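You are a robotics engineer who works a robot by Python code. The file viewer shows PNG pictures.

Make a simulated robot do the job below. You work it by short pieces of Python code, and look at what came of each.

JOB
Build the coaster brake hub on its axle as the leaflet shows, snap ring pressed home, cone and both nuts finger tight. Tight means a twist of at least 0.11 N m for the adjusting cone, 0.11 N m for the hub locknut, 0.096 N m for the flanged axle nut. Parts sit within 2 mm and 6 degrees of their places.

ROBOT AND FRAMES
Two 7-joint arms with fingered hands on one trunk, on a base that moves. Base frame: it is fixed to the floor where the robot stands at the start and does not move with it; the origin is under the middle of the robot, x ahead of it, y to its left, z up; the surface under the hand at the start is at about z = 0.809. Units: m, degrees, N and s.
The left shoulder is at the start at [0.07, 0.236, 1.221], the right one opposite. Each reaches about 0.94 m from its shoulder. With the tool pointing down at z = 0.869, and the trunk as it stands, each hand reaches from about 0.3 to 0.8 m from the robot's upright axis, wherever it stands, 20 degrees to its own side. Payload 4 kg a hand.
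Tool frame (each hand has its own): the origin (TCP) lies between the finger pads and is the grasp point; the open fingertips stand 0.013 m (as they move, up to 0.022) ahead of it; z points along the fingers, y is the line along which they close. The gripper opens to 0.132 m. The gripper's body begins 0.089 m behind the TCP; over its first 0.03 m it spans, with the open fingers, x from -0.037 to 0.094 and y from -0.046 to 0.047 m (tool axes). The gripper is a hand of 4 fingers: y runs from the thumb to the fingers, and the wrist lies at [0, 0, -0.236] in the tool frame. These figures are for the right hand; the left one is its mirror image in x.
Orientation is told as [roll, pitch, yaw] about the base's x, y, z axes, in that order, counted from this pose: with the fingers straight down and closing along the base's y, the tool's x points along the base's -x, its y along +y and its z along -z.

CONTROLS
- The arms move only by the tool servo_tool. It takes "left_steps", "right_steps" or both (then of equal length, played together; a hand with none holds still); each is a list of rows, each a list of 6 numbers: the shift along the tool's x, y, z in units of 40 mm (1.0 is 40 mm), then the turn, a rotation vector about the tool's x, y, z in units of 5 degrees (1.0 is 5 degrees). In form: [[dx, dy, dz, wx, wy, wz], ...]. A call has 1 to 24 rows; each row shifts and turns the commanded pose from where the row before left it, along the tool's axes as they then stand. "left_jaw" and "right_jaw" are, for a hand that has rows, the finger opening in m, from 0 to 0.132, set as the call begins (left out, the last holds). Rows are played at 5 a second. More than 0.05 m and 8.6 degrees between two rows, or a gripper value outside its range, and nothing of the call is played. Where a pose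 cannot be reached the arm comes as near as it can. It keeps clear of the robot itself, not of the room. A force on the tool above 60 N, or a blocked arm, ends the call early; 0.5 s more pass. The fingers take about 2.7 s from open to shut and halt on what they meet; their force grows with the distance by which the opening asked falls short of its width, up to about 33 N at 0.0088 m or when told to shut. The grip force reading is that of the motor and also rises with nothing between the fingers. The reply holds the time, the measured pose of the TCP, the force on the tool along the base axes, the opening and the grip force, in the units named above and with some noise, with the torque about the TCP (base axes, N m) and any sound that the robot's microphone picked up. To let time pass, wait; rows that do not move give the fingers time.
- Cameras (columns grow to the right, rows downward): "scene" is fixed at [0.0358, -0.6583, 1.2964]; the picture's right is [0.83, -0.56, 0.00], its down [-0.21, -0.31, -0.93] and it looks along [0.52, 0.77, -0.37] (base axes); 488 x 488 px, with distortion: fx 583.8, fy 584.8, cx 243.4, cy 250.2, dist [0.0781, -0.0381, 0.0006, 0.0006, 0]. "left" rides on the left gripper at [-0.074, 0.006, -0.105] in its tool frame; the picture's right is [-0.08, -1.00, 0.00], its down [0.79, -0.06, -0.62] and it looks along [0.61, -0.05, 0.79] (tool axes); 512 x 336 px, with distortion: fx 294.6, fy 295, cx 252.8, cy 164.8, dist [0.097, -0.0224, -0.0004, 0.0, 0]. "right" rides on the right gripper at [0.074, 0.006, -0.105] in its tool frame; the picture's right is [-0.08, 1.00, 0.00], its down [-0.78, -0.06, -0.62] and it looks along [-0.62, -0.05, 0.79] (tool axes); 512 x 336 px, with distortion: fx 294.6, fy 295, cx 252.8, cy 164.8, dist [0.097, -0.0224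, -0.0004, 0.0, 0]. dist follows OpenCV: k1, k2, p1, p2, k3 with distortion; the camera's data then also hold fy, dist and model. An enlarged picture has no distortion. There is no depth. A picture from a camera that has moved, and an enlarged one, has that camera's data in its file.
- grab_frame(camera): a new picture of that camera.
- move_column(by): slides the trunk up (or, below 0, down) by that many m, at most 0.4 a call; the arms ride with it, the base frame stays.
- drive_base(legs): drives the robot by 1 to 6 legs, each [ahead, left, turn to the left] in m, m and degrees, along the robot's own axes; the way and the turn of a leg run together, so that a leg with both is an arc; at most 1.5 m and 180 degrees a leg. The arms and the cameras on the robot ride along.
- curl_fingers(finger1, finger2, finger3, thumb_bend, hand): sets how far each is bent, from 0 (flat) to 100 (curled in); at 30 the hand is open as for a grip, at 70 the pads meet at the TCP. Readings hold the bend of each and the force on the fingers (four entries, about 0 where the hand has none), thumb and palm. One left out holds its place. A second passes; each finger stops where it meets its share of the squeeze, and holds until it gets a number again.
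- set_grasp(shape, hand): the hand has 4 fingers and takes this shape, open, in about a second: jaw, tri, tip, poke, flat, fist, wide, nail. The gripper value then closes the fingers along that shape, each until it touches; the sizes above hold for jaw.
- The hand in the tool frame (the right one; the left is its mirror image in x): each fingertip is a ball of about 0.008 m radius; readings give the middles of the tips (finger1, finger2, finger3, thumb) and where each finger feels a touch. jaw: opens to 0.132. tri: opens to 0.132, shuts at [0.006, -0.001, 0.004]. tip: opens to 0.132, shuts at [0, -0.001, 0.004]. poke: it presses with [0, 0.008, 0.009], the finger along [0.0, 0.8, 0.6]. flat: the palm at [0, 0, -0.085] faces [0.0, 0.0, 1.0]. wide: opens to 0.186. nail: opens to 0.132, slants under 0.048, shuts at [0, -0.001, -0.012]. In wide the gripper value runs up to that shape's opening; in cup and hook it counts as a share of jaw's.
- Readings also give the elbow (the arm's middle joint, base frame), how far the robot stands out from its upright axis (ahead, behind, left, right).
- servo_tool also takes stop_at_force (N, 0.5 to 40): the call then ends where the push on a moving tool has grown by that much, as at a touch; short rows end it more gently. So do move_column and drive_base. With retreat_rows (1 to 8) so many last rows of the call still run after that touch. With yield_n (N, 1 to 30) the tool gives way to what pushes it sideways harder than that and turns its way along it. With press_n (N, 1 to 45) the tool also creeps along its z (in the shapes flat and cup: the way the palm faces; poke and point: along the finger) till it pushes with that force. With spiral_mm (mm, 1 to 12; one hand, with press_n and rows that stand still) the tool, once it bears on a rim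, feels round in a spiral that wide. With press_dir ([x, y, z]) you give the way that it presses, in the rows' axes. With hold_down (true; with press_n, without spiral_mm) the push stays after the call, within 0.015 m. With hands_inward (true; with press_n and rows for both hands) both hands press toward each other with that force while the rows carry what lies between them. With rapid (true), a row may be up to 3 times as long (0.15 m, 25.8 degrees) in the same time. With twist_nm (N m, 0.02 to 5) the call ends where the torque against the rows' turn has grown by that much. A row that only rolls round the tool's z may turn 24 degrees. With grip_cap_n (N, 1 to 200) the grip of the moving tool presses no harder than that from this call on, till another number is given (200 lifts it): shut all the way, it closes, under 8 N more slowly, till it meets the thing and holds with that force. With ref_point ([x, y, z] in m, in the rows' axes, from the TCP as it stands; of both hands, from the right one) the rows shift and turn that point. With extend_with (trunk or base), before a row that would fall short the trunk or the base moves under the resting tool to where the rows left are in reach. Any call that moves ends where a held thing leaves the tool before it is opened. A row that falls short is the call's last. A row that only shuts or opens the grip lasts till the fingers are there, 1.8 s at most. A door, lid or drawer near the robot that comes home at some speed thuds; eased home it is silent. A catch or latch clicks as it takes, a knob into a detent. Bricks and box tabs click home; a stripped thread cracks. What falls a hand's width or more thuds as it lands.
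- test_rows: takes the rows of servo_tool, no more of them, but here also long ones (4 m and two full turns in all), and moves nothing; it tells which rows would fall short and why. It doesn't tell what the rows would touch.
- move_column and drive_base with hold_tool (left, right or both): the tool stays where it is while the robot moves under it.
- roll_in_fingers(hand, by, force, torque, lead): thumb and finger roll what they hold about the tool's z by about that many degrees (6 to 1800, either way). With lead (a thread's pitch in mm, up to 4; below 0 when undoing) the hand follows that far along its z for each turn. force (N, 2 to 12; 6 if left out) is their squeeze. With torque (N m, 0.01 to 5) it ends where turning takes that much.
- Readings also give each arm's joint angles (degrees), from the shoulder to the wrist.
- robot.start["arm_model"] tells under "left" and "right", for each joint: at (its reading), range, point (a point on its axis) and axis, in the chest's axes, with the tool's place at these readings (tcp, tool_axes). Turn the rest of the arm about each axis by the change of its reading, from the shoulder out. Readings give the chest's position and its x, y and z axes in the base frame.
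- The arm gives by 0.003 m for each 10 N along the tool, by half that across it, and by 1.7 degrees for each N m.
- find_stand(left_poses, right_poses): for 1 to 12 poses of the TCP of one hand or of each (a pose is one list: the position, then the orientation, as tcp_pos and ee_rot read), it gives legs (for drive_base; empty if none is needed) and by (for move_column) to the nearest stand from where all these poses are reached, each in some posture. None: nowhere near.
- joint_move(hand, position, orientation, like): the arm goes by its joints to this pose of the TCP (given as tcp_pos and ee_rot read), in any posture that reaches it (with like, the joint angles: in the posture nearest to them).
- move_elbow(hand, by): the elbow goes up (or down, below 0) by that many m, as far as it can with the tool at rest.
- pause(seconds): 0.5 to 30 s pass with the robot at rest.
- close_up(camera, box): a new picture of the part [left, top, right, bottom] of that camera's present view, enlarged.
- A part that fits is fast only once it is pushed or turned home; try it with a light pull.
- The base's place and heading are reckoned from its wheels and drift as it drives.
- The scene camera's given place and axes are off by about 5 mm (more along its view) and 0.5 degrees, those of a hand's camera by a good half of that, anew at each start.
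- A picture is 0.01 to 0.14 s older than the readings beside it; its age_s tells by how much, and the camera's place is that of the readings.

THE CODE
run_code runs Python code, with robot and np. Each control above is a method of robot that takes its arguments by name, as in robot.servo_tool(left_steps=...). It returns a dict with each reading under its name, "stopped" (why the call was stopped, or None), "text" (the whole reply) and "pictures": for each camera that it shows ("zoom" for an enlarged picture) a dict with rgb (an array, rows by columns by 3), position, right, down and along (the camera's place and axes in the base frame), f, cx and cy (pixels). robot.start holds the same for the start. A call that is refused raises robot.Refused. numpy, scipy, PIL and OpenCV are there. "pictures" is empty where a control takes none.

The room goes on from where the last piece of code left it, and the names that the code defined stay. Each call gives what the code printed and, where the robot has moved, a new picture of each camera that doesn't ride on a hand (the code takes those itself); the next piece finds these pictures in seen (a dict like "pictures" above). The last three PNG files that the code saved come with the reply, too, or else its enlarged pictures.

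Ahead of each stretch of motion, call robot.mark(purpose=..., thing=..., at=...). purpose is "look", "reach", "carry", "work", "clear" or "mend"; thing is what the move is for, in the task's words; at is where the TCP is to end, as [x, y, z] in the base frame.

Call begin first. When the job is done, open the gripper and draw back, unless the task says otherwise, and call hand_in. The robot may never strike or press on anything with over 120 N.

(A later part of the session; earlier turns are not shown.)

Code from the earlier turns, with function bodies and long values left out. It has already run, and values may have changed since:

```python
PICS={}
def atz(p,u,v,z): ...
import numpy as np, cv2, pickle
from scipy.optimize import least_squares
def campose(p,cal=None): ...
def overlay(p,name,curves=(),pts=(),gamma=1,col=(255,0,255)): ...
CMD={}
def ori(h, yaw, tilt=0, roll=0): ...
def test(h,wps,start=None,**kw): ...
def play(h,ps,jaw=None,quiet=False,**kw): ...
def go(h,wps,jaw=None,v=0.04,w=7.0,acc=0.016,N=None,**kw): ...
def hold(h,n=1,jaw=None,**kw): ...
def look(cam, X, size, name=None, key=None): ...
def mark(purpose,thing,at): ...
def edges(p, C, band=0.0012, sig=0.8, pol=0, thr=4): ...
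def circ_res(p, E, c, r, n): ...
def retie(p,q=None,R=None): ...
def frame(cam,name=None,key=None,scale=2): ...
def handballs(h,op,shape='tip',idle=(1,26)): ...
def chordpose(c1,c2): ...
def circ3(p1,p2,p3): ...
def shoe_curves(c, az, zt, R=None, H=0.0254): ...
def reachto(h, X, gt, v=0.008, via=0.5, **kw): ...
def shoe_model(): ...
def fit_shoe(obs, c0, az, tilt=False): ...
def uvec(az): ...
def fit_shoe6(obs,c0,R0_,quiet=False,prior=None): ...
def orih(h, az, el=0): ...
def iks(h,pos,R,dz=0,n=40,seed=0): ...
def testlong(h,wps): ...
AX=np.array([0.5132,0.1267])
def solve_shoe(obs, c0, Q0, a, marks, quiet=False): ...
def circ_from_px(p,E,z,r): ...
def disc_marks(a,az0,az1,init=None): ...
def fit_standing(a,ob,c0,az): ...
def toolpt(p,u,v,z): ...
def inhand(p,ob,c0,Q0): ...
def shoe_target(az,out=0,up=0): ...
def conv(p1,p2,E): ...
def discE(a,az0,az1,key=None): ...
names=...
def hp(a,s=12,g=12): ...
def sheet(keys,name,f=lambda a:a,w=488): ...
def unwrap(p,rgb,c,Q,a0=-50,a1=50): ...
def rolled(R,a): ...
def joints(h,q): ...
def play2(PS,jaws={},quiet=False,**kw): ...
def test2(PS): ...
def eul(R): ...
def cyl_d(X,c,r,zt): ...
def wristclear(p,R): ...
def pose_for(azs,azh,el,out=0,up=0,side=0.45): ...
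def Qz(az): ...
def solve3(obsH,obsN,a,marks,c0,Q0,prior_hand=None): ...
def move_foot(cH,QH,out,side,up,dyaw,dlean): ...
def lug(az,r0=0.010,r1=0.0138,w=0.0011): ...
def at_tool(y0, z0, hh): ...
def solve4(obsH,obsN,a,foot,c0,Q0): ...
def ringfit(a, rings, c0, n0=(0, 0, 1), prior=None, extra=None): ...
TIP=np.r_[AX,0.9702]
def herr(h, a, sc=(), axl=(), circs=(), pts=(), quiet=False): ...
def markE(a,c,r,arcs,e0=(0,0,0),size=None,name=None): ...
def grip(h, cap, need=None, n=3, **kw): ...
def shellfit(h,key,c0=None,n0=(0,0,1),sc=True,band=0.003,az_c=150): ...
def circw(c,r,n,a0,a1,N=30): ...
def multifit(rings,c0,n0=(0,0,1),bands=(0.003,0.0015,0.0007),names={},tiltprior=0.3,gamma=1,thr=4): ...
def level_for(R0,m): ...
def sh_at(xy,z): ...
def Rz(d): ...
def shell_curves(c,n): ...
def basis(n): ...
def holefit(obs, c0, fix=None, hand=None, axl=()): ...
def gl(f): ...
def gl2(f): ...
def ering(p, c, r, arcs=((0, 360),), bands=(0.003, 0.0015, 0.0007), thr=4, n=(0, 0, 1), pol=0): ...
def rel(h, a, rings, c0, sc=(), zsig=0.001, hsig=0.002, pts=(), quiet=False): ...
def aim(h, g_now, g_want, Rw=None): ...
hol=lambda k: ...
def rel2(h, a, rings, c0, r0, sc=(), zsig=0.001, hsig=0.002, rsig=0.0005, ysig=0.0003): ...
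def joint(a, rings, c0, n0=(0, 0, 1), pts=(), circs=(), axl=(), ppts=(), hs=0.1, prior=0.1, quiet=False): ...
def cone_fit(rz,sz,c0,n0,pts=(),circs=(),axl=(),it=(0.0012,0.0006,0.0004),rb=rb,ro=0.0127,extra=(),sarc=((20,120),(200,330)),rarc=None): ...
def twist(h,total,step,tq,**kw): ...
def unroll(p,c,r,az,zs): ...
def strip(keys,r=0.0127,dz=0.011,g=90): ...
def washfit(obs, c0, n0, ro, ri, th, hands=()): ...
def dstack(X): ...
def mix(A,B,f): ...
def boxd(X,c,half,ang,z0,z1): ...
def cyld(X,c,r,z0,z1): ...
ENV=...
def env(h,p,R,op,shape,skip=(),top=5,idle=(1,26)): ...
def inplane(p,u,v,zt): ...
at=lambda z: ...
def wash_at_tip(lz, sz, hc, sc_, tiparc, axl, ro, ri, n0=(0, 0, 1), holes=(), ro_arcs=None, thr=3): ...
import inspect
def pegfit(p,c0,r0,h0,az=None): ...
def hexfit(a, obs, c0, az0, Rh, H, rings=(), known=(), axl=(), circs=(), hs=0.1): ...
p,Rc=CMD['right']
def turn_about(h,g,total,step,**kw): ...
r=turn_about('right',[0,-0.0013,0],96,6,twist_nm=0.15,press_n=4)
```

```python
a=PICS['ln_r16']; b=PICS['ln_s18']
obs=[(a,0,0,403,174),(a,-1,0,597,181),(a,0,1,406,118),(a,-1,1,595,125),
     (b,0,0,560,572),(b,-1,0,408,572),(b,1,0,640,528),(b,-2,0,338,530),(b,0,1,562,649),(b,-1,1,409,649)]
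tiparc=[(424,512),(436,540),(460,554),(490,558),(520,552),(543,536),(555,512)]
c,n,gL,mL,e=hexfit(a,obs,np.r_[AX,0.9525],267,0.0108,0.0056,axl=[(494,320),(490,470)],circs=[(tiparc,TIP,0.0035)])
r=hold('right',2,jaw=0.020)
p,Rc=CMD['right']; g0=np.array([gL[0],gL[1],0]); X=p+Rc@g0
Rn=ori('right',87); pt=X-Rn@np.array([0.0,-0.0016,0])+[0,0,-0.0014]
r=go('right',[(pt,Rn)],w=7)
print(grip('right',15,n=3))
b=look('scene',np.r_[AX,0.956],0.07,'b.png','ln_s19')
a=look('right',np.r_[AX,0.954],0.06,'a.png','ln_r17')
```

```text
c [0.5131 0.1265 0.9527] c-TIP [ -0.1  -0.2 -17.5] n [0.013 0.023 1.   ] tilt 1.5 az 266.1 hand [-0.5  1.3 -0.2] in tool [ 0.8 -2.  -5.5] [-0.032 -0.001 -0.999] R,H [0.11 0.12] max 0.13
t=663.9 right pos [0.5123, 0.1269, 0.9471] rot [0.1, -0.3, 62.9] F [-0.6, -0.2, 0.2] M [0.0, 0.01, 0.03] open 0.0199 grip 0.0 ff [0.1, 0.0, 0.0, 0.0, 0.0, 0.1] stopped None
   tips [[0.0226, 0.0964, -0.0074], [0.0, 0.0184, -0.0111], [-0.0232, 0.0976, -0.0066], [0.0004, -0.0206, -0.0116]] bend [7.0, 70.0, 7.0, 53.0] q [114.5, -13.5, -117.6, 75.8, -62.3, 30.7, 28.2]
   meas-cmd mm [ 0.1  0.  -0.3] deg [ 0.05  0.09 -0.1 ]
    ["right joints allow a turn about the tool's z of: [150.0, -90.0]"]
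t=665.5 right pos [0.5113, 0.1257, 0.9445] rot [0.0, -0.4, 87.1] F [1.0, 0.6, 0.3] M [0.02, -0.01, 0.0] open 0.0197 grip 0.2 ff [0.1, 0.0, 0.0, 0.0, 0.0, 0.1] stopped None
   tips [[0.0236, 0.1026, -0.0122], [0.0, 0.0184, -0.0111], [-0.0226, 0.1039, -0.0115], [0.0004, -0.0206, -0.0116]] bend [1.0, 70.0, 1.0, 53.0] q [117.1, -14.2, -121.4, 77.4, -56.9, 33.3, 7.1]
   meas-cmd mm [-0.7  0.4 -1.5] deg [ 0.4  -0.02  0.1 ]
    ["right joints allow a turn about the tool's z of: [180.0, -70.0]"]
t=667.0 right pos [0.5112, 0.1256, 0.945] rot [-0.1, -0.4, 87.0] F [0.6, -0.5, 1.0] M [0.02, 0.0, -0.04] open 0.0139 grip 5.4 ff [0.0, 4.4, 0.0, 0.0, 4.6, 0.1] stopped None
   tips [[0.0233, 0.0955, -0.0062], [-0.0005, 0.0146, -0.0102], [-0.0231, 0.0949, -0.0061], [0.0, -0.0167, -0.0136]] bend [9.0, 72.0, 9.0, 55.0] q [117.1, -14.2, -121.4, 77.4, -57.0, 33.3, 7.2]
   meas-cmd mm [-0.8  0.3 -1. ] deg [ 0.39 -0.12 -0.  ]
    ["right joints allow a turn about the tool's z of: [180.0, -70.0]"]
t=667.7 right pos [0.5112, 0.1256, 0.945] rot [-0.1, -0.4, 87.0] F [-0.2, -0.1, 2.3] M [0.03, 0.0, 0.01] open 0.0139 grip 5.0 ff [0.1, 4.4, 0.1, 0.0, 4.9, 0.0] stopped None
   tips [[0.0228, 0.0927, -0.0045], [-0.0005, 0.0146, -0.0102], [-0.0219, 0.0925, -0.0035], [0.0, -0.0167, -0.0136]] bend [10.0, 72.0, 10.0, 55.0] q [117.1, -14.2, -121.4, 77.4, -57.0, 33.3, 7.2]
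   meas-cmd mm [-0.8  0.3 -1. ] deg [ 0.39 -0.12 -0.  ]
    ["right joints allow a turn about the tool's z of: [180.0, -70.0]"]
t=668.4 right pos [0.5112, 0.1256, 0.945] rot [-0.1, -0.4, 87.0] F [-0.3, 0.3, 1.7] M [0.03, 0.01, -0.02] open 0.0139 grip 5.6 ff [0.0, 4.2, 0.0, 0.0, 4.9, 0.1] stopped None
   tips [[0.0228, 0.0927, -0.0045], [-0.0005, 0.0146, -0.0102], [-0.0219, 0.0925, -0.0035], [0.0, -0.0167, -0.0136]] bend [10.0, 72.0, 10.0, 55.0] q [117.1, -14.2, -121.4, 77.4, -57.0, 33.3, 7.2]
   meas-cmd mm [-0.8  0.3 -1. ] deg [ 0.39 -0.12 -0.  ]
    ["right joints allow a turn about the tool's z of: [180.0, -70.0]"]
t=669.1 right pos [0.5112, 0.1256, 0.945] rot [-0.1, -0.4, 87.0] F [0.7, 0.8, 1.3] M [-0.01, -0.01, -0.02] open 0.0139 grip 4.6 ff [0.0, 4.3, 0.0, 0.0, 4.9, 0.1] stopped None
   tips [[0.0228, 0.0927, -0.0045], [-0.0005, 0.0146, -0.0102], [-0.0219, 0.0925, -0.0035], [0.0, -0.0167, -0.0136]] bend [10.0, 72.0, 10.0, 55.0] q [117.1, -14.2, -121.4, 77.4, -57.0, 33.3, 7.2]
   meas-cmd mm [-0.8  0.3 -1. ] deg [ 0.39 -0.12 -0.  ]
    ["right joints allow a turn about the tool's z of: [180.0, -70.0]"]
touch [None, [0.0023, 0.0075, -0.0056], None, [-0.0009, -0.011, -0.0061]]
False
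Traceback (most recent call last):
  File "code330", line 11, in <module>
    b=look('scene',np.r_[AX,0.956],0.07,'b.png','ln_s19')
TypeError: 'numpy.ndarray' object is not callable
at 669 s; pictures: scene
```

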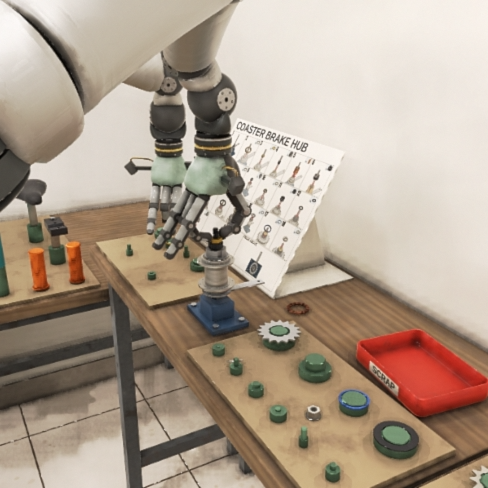

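```python
import dis
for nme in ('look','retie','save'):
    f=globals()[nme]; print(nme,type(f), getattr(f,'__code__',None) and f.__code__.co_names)
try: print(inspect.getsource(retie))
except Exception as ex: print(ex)
import types
users={}
for k,f in list(globals().items()):
    if isinstance(f,types.FunctionType):
        def names(co):
            s=set(co.co_names)
            for c_ in co.co_consts:
                if isinstance(c_,types.CodeType): s|=names(c_)
            return s
        for nm in names(f.__code__):
            if nm in globals() and not isinstance(globals()[nm],(types.FunctionType,types.ModuleType,type)): users.setdefault(nm,[]).append(k)
print(users)
```

```text
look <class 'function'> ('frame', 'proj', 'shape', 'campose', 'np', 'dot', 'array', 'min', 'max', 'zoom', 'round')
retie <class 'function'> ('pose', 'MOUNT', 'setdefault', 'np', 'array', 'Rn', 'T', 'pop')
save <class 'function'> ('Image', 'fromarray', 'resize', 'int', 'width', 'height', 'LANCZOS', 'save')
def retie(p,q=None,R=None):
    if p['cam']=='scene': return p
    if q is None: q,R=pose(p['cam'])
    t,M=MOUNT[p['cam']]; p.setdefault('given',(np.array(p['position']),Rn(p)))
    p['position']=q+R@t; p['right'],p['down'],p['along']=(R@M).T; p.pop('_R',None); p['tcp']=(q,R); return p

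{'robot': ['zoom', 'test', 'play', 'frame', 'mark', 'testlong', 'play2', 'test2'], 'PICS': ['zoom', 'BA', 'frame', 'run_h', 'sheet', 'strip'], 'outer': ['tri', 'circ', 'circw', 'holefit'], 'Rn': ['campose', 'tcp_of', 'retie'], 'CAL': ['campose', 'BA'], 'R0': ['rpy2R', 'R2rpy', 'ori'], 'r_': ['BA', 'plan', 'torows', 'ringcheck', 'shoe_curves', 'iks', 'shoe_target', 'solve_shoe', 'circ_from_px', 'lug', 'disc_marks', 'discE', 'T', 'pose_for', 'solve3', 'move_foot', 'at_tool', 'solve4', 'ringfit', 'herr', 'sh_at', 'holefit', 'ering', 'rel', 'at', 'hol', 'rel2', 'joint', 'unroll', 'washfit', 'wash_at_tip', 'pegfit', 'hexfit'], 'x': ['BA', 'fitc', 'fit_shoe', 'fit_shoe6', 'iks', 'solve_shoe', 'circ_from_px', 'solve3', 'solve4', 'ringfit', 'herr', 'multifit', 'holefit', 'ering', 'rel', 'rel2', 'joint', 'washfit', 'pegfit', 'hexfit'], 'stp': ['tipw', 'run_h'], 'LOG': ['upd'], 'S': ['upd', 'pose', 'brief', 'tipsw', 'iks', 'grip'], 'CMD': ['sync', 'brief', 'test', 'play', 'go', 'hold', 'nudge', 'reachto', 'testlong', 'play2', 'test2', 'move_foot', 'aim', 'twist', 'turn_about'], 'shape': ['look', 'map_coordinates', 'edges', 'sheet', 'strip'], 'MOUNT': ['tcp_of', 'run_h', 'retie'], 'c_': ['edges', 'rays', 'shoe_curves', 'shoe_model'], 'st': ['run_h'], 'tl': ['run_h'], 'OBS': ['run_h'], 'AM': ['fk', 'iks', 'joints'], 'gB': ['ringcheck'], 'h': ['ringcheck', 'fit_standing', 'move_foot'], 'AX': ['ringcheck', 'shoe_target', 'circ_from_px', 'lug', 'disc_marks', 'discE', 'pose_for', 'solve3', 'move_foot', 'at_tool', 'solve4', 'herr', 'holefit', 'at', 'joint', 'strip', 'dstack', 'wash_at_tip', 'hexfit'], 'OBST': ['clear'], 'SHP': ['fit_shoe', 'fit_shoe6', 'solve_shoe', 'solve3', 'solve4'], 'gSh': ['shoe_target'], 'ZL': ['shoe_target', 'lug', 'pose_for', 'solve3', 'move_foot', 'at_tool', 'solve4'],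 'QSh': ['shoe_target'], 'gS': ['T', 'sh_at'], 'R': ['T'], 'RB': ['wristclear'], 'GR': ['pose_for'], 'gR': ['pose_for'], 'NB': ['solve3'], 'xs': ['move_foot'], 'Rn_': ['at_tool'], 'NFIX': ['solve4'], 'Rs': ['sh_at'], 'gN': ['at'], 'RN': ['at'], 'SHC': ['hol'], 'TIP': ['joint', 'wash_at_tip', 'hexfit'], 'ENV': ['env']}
at 669 s; pictures: none, as the robot has not moved
```

```python
for k in ('ln_s18','ln_r16'):
    p_=PICS[k]; print(k,[x for x in p_.keys()])
    if '_R' in p_: print(np.array(p_['_R'])); print(np.array([p_['right'],p_['down'],p_['along']]).T)
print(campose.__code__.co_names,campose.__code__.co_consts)
```

```text
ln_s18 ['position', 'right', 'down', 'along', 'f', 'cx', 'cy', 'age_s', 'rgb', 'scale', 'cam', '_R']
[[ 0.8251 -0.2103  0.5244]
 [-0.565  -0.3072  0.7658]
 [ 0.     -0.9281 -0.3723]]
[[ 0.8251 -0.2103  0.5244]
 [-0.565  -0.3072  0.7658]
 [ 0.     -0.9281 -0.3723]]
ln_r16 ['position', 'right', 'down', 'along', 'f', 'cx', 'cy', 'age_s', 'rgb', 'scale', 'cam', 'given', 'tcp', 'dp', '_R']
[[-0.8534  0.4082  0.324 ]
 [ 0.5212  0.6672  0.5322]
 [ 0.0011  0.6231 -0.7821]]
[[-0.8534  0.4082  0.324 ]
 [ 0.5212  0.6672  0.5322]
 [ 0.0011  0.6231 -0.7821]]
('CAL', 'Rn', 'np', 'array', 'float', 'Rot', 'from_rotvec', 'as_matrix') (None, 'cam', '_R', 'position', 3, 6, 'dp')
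at 669 s; pictures: none, as the robot has not moved
```

```python
def Rn(p):
    M=np.array([p['right'],p['down'],p['along']],float).T; u_,s_,vt_=np.linalg.svd(M); return u_@vt_
for k in ('ln_s18','ln_r16'): print(np.abs(Rn(PICS[k])-PICS[k]['_R']).max())
FUNCS={k:f for k,f in globals().items() if isinstance(f,types.FunctionType)}
b=look('scene',np.r_[AX,0.956],0.07,'b.png','ln_s19')
a=look('right',np.r_[AX,0.954],0.06,'a.png','ln_r17')
print(sorted(FUNCS))
```

```text
0.0
0.0
['BA', 'Qz', 'R2rpy', 'Rn', 'Rz', 'T', '_ik2', 'aim', 'at', 'at_tool', 'atz', 'ball', 'base_xy', 'basis', 'big', 'boxd', 'brief', 'campose', 'chain', 'chordpose', 'circ', 'circ3', 'circ_from_px', 'circ_res', 'circw', 'clear', 'cone_fit', 'conv', 'cyl_d', 'cyld', 'dia', 'discE', 'disc_marks', 'dstack', 'edges', 'env', 'ering', 'eul', 'extra', 'fit_shoe', 'fit_shoe6', 'fit_standing', 'fitc', 'fk', 'frame', 'gaussian_filter', 'gaussian_filter1d', 'given', 'gl', 'gl2', 'go', 'gpos', 'grip', 'handballs', 'herr', 'hexfit', 'hol', 'hold', 'holefit', 'hp', 'iks', 'inhand', 'inplane', 'intool', 'joint', 'joints', 'least_squares', 'level_for', 'look', 'lug', 'map_coordinates', 'mark', 'markE', 'mix', 'move_foot', 'multifit', 'names', 'nudge', 'onaxis', 'ori', 'orih', 'orth', 'overlay', 'pegfit', 'plan', 'play', 'play2', 'pose', 'pose_for', 'proj', 'ray', 'rays', 'reachto', 'rel', 'rel2', 'retie', 'ringcheck', 'ringfit', 'rolled', 'rpy2R', 'run_h', 'save', 'sh_at', 'sheet', 'shell_curves', 'shellfit', 'shoe_curves', 'shoe_model', 'shoe_target', 'show', 'solve3', 'solve4', 'solve_shoe', 'strip', 'sync', 'tcp_for', 'tcp_of', 'test', 'test2', 'testlong', 'tipsw', 'tipw', 'toolpt', 'torows', 'tri', 'turn_about', 'twist', 'unroll', 'unwrap', 'upd', 'uvec', 'wash_at_tip', 'washfit', 'wristclear', 'zoom']
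at 669 s; pictures: b.png, a.png
```

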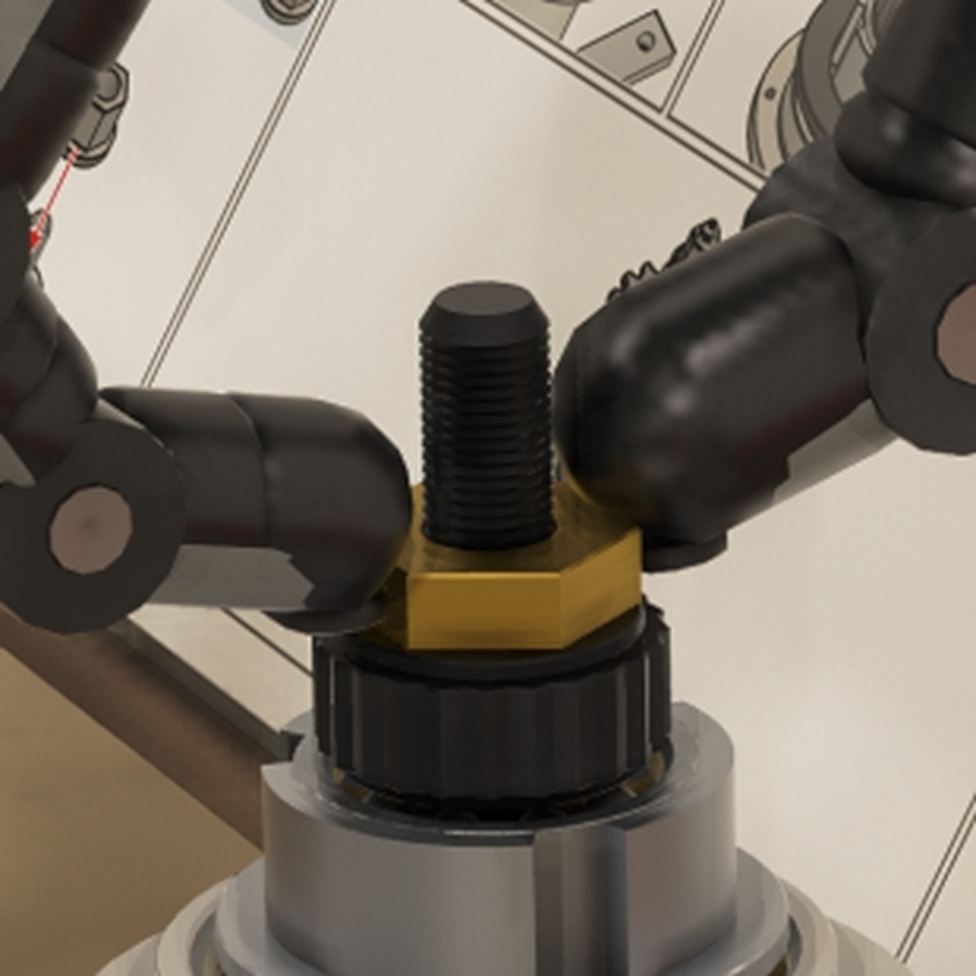

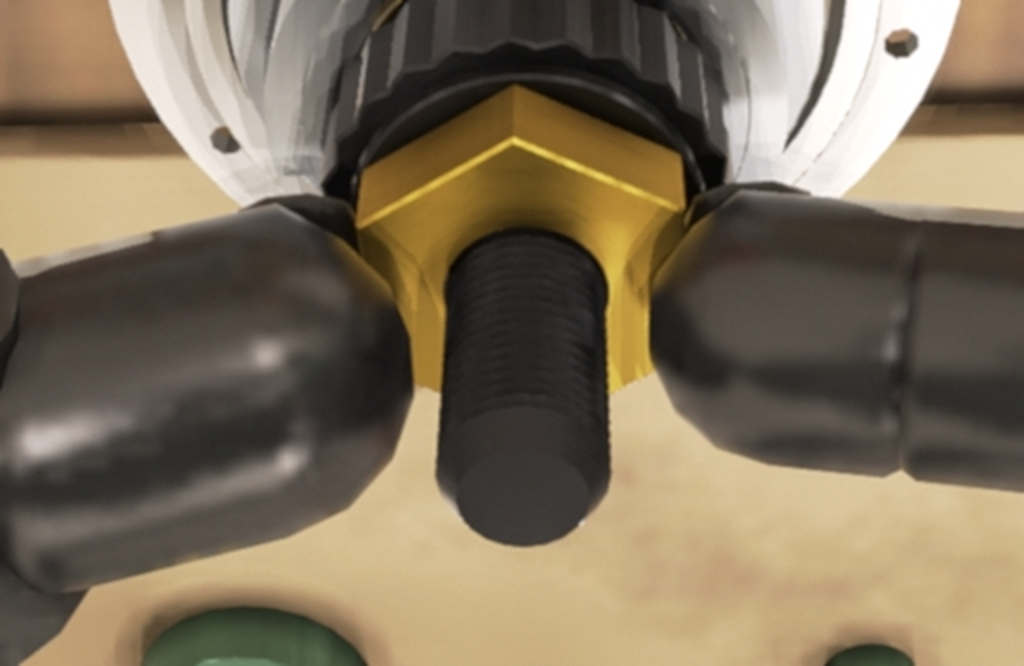

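```python
for i in range(4):
    r=turn_about('right',[0,-0.0016,0],6,2)
    if r['right_moment'][2]>0.165 or r['stopped']: break
b=look('scene',np.r_[AX,0.956],0.07,'b.png','ln_s20')
a=look('right',np.r_[AX,0.954],0.06,'a.png','ln_r18')
```

```text
t=670.2 right pos [0.5129, 0.1264, 0.9461] rot [0.1, -0.1, 81.4] F [1.3, 0.9, 3.7] M [-0.01, 0.03, 0.11] open 0.0134 grip 9.0 ff [0.1, 7.1, 0.0, 0.1, 8.3, 0.0] stopped None
   tips [[0.0232, 0.0918, -0.0037], [-0.0005, 0.0146, -0.0102], [-0.0227, 0.0927, -0.0048], [0.0001, -0.0166, -0.0121]] bend [10.0, 72.0, 10.0, 55.0] q [116.4, -14.0, -120.3, 76.8, -58.7, 32.8, 11.8]
   meas-cmd mm [0.9 0.9 0.1] deg [0.11 0.08 0.4 ]
    ["right joints allow a turn about the tool's z of: [170.0, -70.0]"]
t=671.1 right pos [0.5129, 0.1264, 0.9463] rot [-0.1, -0.2, 75.5] F [0.0, -2.8, 2.0] M [-0.01, 0.05, 0.18] open 0.0128 grip 14.8 ff [0.1, 14.8, 0.0, 0.0, 14.0, 0.0] stopped None
   tips [[0.0229, 0.0898, -0.0024], [-0.0005, 0.0146, -0.0102], [-0.0234, 0.09, -0.0025], [0.0001, -0.0166, -0.0121]] bend [13.0, 72.0, 13.0, 55.0] q [115.6, -13.9, -119.2, 76.3, -60.3, 31.9, 16.8]
   meas-cmd mm [0.8 0.7 0.3] deg [ 0.17 -0.15  0.5 ]
    ["right joints allow a turn about the tool's z of: [160.0, -80.0]"]
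at 671 s; pictures: scene, b.png, a.png
```

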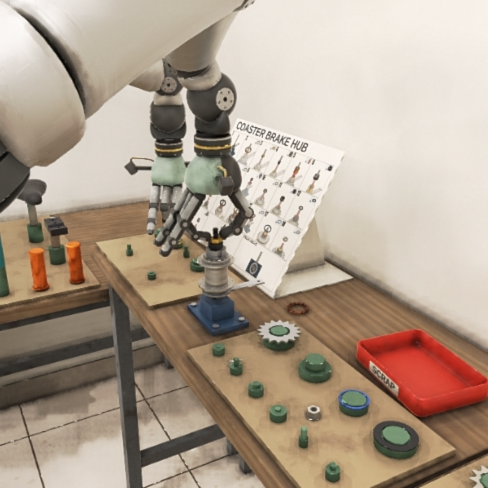

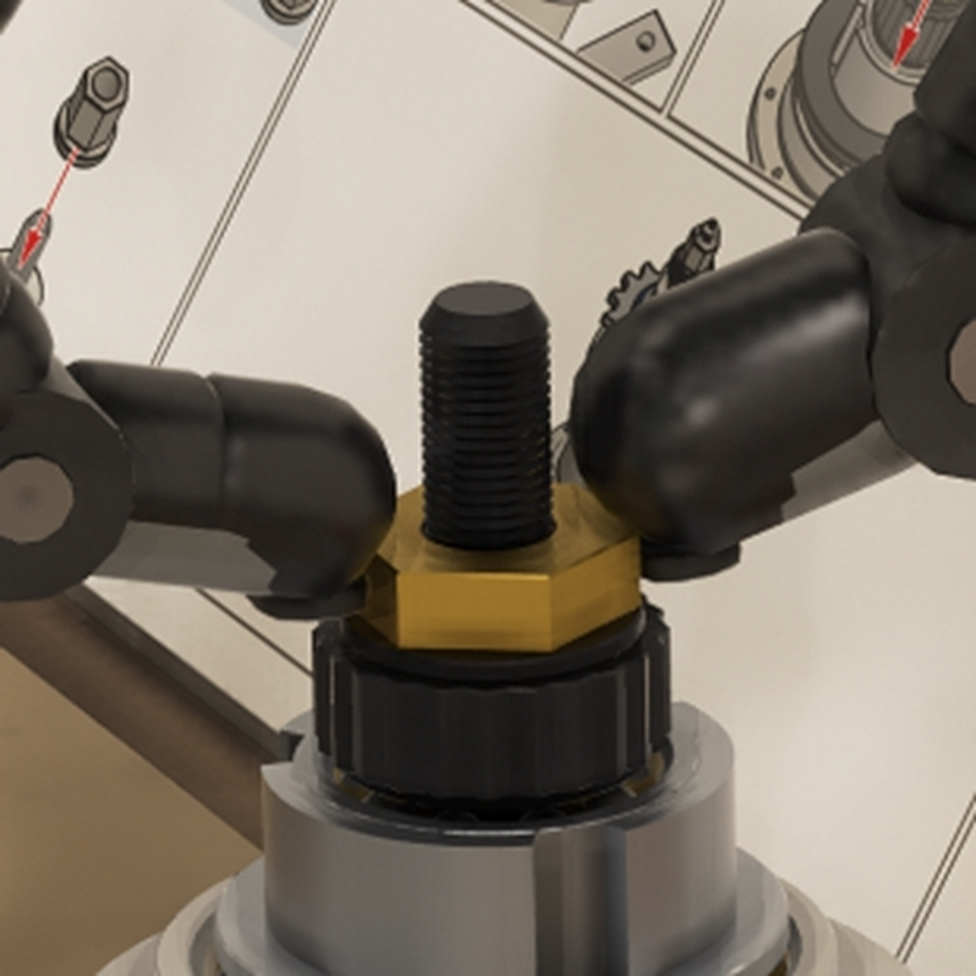

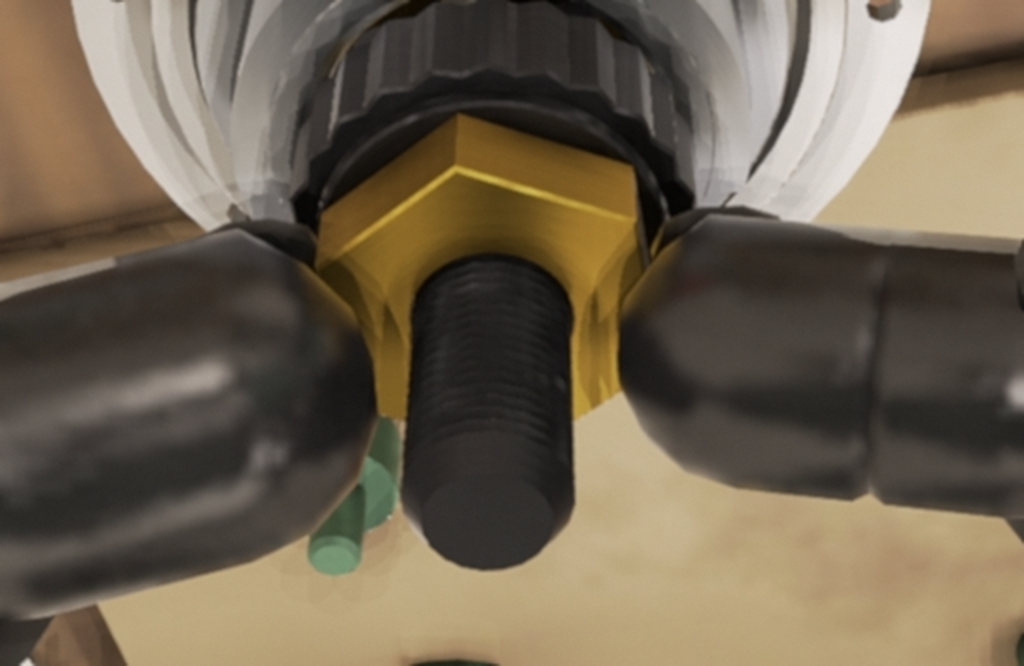

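```python
a=look('scene',[0.517,-0.282,0.822],0.075,'a.png','dc_s0')
b=look('scene',[0.525,-0.202,0.822],0.065,'b.png','sn_s0')
c=look('scene',[0.544,-0.014,0.826],0.10,'c.png','sk_s0')
```

```text
at 671 s; pictures: a.png, b.png, c.png
```

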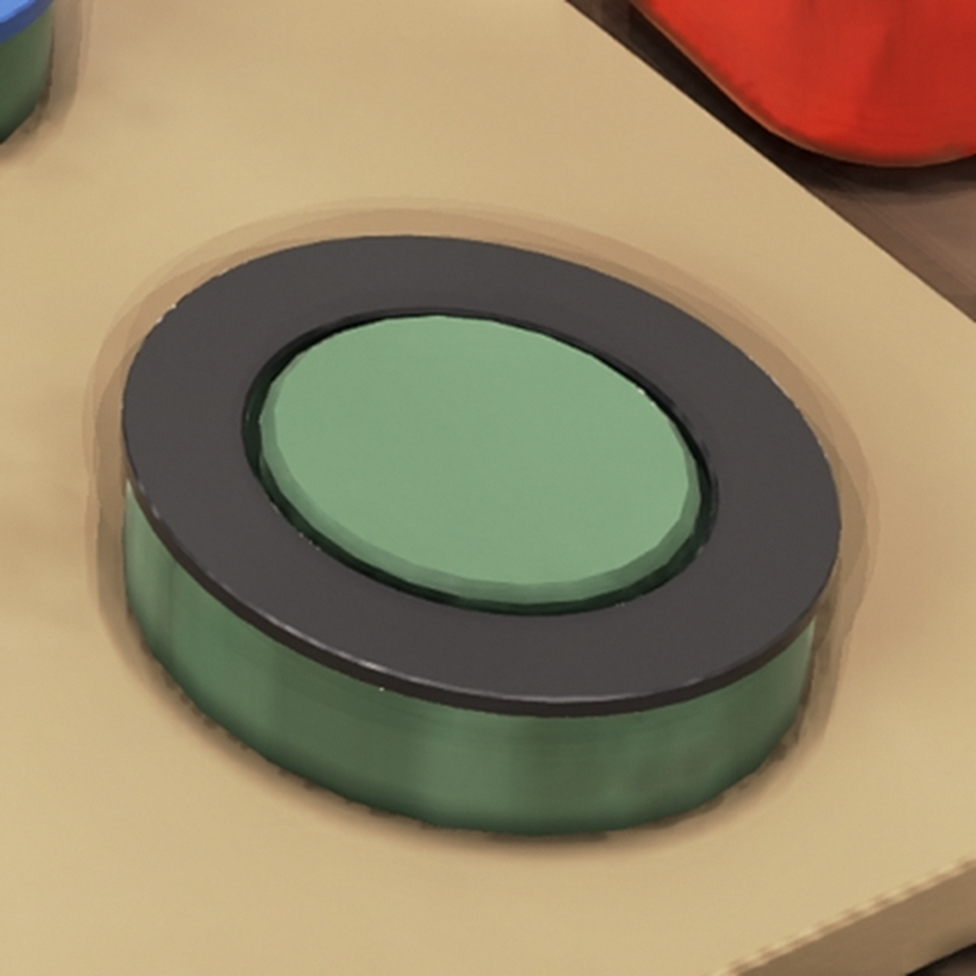

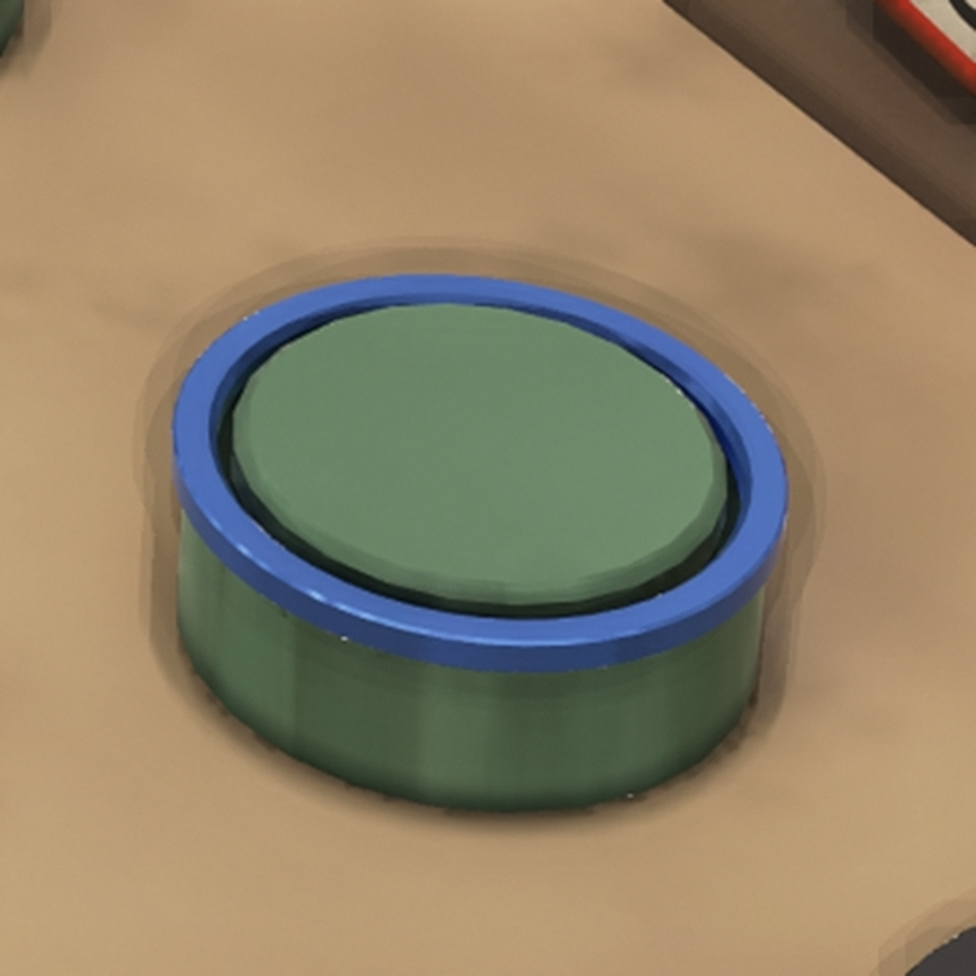

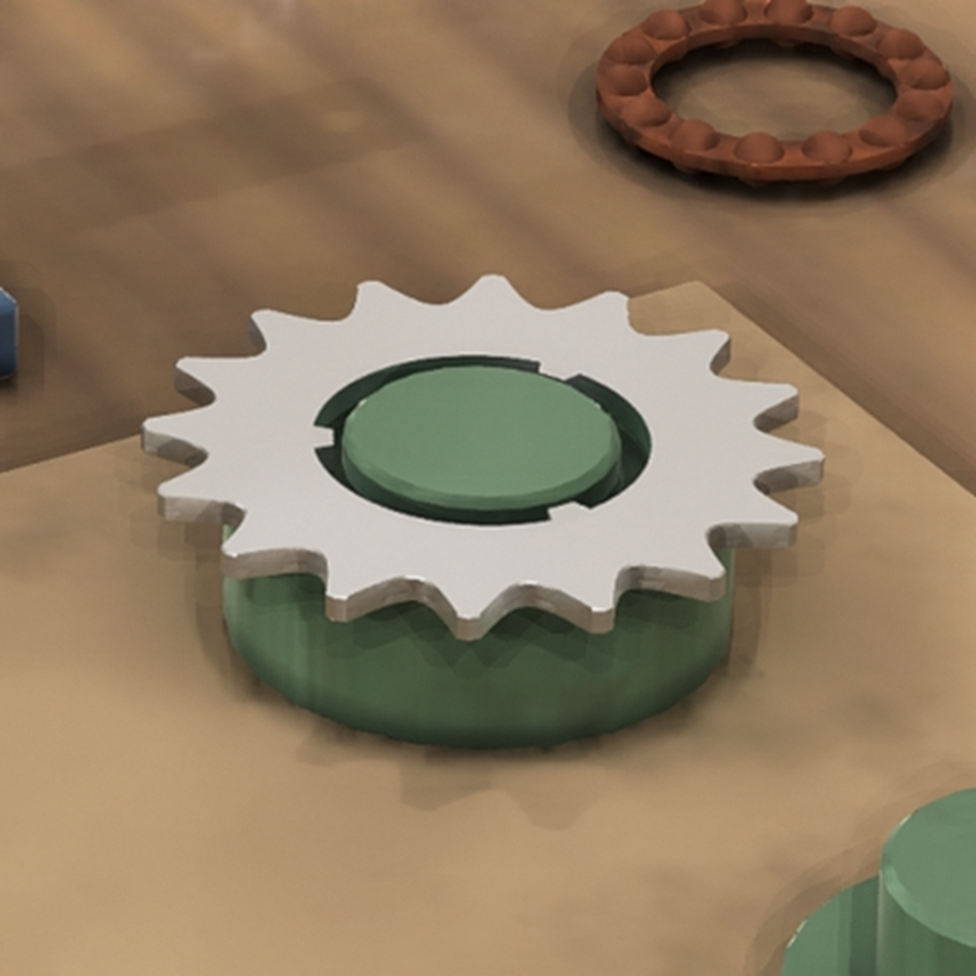

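```python
def ringpeg(p,c0,ro,ri,th,rp,name):
    v=p['position']-np.r_[c0[:2],0.81]; az=np.degrees(np.arctan2(v[1],v[0])); up=(0,0,1)
    x=np.r_[c0,ro,ri,th,rp,0,0]
    def cur(y): return [(y[:3],y[3],az+95,az+265),(y[:3],y[4],az-70,az+70),(y[:3]-[0,0,y[5]],y[3],az-70,az+70),(np.r_[y[:2]+y[7:9],0.8103],y[6],az-70,az+70),(y[:3],y[4],az+85,az+110),(y[:3],y[4],az-110,az-85)]
    for bd in (0.0012,0.0006,0.0004):
        Es=[edges(p,circw(c,r,up,a0,a1),bd,thr=3)[0] for c,r,a0,a1 in cur(x)]
        s=least_squares(lambda y:np.concatenate([circ_res(p,E,c,r,up) for E,(c,r,_,_) in zip(Es,cur(y)) if len(E)]+[y[7:9]*3,[(y[2]-y[5]-0.8223)*5]])*1000,x,loss='cauchy',f_scale=0.1,x_scale=1e-3); x=s.x
    print('c',x[:3].round(4),'OD,ID,t,peg',(x[3:7]*[2000,2000,1000,2000]).round(2),x[7:]*1000)
    overlay(p,name,[circw(c,r,up,0,360,50) for c,r,_,_ in cur(x)[:4]]); return x
p_=PICS['dc_s0']; XD=ringpeg(p_,atz(p_,480,462,0.8238),0.0264,0.0175,0.0015,0.0255,'o1.png')
p_=PICS['sn_s0']; XS=ringpeg(p_,atz(p_,480,455,0.8245),0.02045,0.0175,0.0022,0.019,'o2.png')
sc=frame('scene',None,'full1',scale=1)
print([atz(sc,*u,0.8103).round(4) for u in ((303,443),(332,476))])
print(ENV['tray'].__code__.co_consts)
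```

```text
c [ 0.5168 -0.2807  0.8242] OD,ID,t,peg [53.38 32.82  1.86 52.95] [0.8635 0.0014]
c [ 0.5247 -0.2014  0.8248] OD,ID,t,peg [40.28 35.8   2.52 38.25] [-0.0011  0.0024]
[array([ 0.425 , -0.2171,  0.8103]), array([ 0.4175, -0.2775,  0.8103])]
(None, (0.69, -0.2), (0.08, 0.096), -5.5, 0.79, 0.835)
at 671 s; pictures: o1.png, o2.png
```

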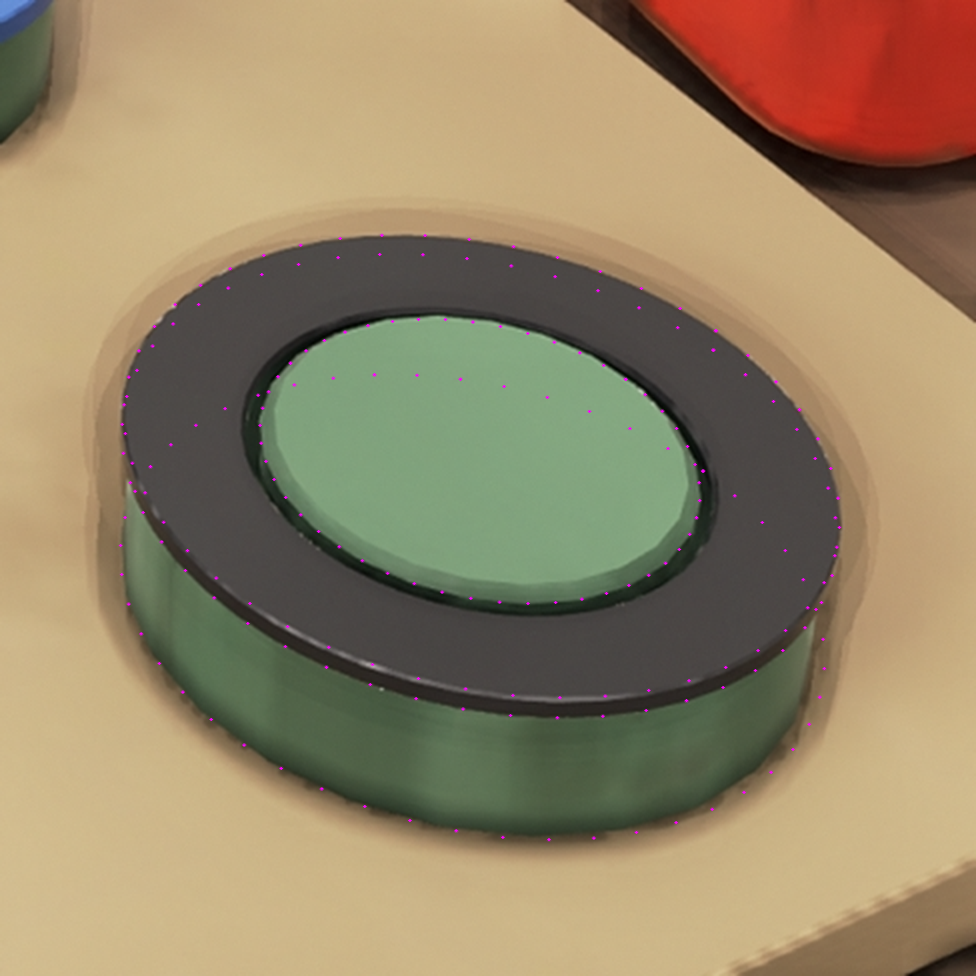

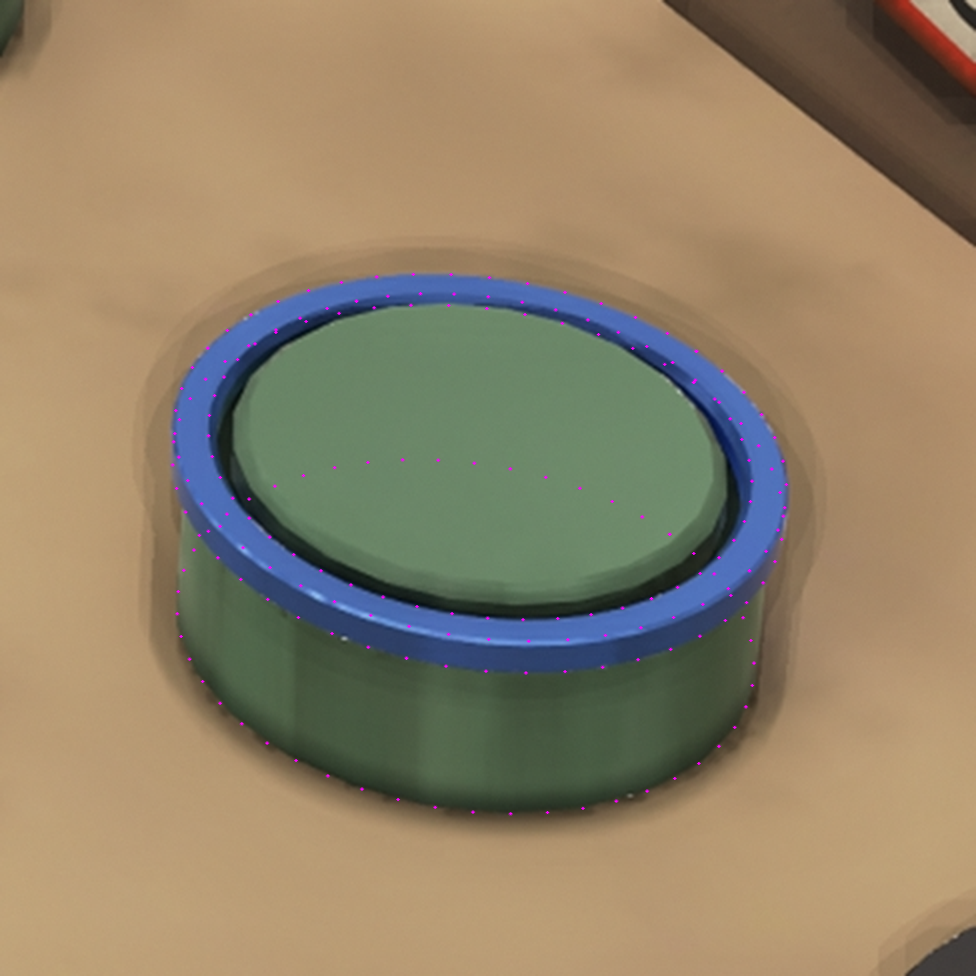

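```python
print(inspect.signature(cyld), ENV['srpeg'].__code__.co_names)
ENV['thin']=lambda X: min(cyld(X,(0.425,-0.2171),0.0065,0.79,0.8223),cyld(X,(0.425,-0.2171),0.004,0.79,0.837))
ENV['peg3']=lambda X: cyld(X,(0.4175,-0.2775),0.0085,0.79,0.828)
ENV.pop('lock',None)
DC=np.array([0.5168,-0.2807,0.824]); SN=np.array([0.5247,-0.2014,0.8248])
for nm,X,op,sk in (('cap',DC,0.056,('rboard','cap')),('snap',SN,0.044,('rboard','snap','cap'))):
    print(nm)
    for yaw in (30,45,60,75,90,105,120,135,150):
        print('  ',yaw,env('right',np.r_[X[:2],0.8165],ori('right',yaw),op,'nail',skip=sk,top=3))
```

```text
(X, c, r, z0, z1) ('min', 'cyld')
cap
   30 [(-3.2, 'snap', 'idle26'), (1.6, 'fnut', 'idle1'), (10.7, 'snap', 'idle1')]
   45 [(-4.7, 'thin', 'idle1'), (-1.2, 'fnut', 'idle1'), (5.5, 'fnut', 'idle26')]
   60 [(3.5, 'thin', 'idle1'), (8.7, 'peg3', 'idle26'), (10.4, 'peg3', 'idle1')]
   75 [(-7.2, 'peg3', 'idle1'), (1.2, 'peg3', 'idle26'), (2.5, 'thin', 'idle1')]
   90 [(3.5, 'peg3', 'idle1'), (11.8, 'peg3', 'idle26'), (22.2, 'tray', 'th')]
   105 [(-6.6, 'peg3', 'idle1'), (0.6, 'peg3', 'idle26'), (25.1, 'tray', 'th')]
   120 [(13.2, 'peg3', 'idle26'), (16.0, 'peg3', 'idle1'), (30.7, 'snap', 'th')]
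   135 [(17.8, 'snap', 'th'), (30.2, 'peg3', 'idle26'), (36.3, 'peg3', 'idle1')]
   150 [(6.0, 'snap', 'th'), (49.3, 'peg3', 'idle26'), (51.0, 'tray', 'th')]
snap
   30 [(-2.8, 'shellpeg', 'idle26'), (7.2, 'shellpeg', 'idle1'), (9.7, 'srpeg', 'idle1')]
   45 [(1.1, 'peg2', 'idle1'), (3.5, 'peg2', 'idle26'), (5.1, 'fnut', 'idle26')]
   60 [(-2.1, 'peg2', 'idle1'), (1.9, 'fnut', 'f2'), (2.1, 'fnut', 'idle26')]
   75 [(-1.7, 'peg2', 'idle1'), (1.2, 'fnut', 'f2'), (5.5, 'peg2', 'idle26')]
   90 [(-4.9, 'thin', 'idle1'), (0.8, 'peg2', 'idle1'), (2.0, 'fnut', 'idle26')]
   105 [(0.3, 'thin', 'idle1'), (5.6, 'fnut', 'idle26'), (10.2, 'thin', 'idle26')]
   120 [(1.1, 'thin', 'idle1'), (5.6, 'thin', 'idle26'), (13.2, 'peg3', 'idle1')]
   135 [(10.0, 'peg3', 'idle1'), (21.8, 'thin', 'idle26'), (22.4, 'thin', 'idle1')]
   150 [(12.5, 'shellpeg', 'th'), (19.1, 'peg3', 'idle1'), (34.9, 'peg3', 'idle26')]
at 671 s; pictures: none, as the robot has not moved
```

```python
Rdc=ori('right',62)
mark('clear','hub locknut',np.r_[AX,0.99])
r=hold('right',2,jaw=0.024)
p,Rc=CMD['right']
W=[(p+[0,0,0.045],Rc,0.015),(np.r_[DC[:2],0.90],Rdc,0.05),(np.r_[DC[:2],0.836],Rdc)]
print(test('right',W)['text'][:30])
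mark('reach','dust cap',np.r_[DC[:2],0.8165])
r=go('right',W,jaw=0.055)
a=look('right',DC,0.11,'a.png','dc_r1')
b=look('scene',DC+[0,0,0.008],0.12,'b.png','dc_s1')
c=look('scene',np.r_[AX,0.94],0.075,'c.png','dr_s0')
```

```text
t=672.8 right pos [0.5123, 0.1268, 0.9442] rot [0.0, 0.0, 75.1] F [0.5, -0.7, 1.2] M [0.02, 0.01, 0.01] open 0.0243 grip 0.0 ff [0.0, 0.1, 0.0, 0.0, 0.1, 0.0] stopped None
   tips [[0.0224, 0.1011, -0.0103], [0.0001, 0.0196, -0.0105], [-0.0222, 0.1009, -0.0108], [0.0002, -0.0222, -0.0118]] bend [2.0, 68.0, 2.0, 52.0] q [115.4, -13.9, -119.2, 76.2, -60.4, 31.8, 17.1]
   meas-cmd mm [ 0.2  1.1 -1.8] deg [-0.   0.   0.1]
    ["right joints allow a turn about the tool's z of: [160.0, -80.0]"]
every row is in reach
right fingertips at the last pose, as now bent (base frame): [[0.419, -0.253, 0.844], [0.501, -0.27, 0.845], [0.44, -0.212, 0.844], [0.538, -0.29, 0.846]]
every row is in reach
right fi
t=677.0 right pos [0.5206, -0.2801, 0.8335] rot [0.1, 0.2, 62.3] F [-0.7, 0.1, 0.0] M [0.01, 0.0, 0.02] open 0.0543 grip 0.1 ff [0.0, 0.0, 0.0, 0.0, 0.0, 0.1] stopped None
   tips [[0.0226, 0.1016, -0.0123], [-0.0002, 0.0357, -0.0056], [-0.0222, 0.1022, -0.0119], [-0.0003, -0.0369, -0.0067]] bend [1.0, 56.0, 1.0, 42.0] q [105.9, 43.6, -127.0, 102.0, -62.4, 6.0, -6.3]
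   meas-cmd mm [ 3.8  0.6 -2.5] deg [-0.13  0.18  0.3 ]
    ["right joints allow a turn about the tool's z of: [180.0, -170.0]"]
at 677 s; pictures: scene, a.png, b.png, c.png
```

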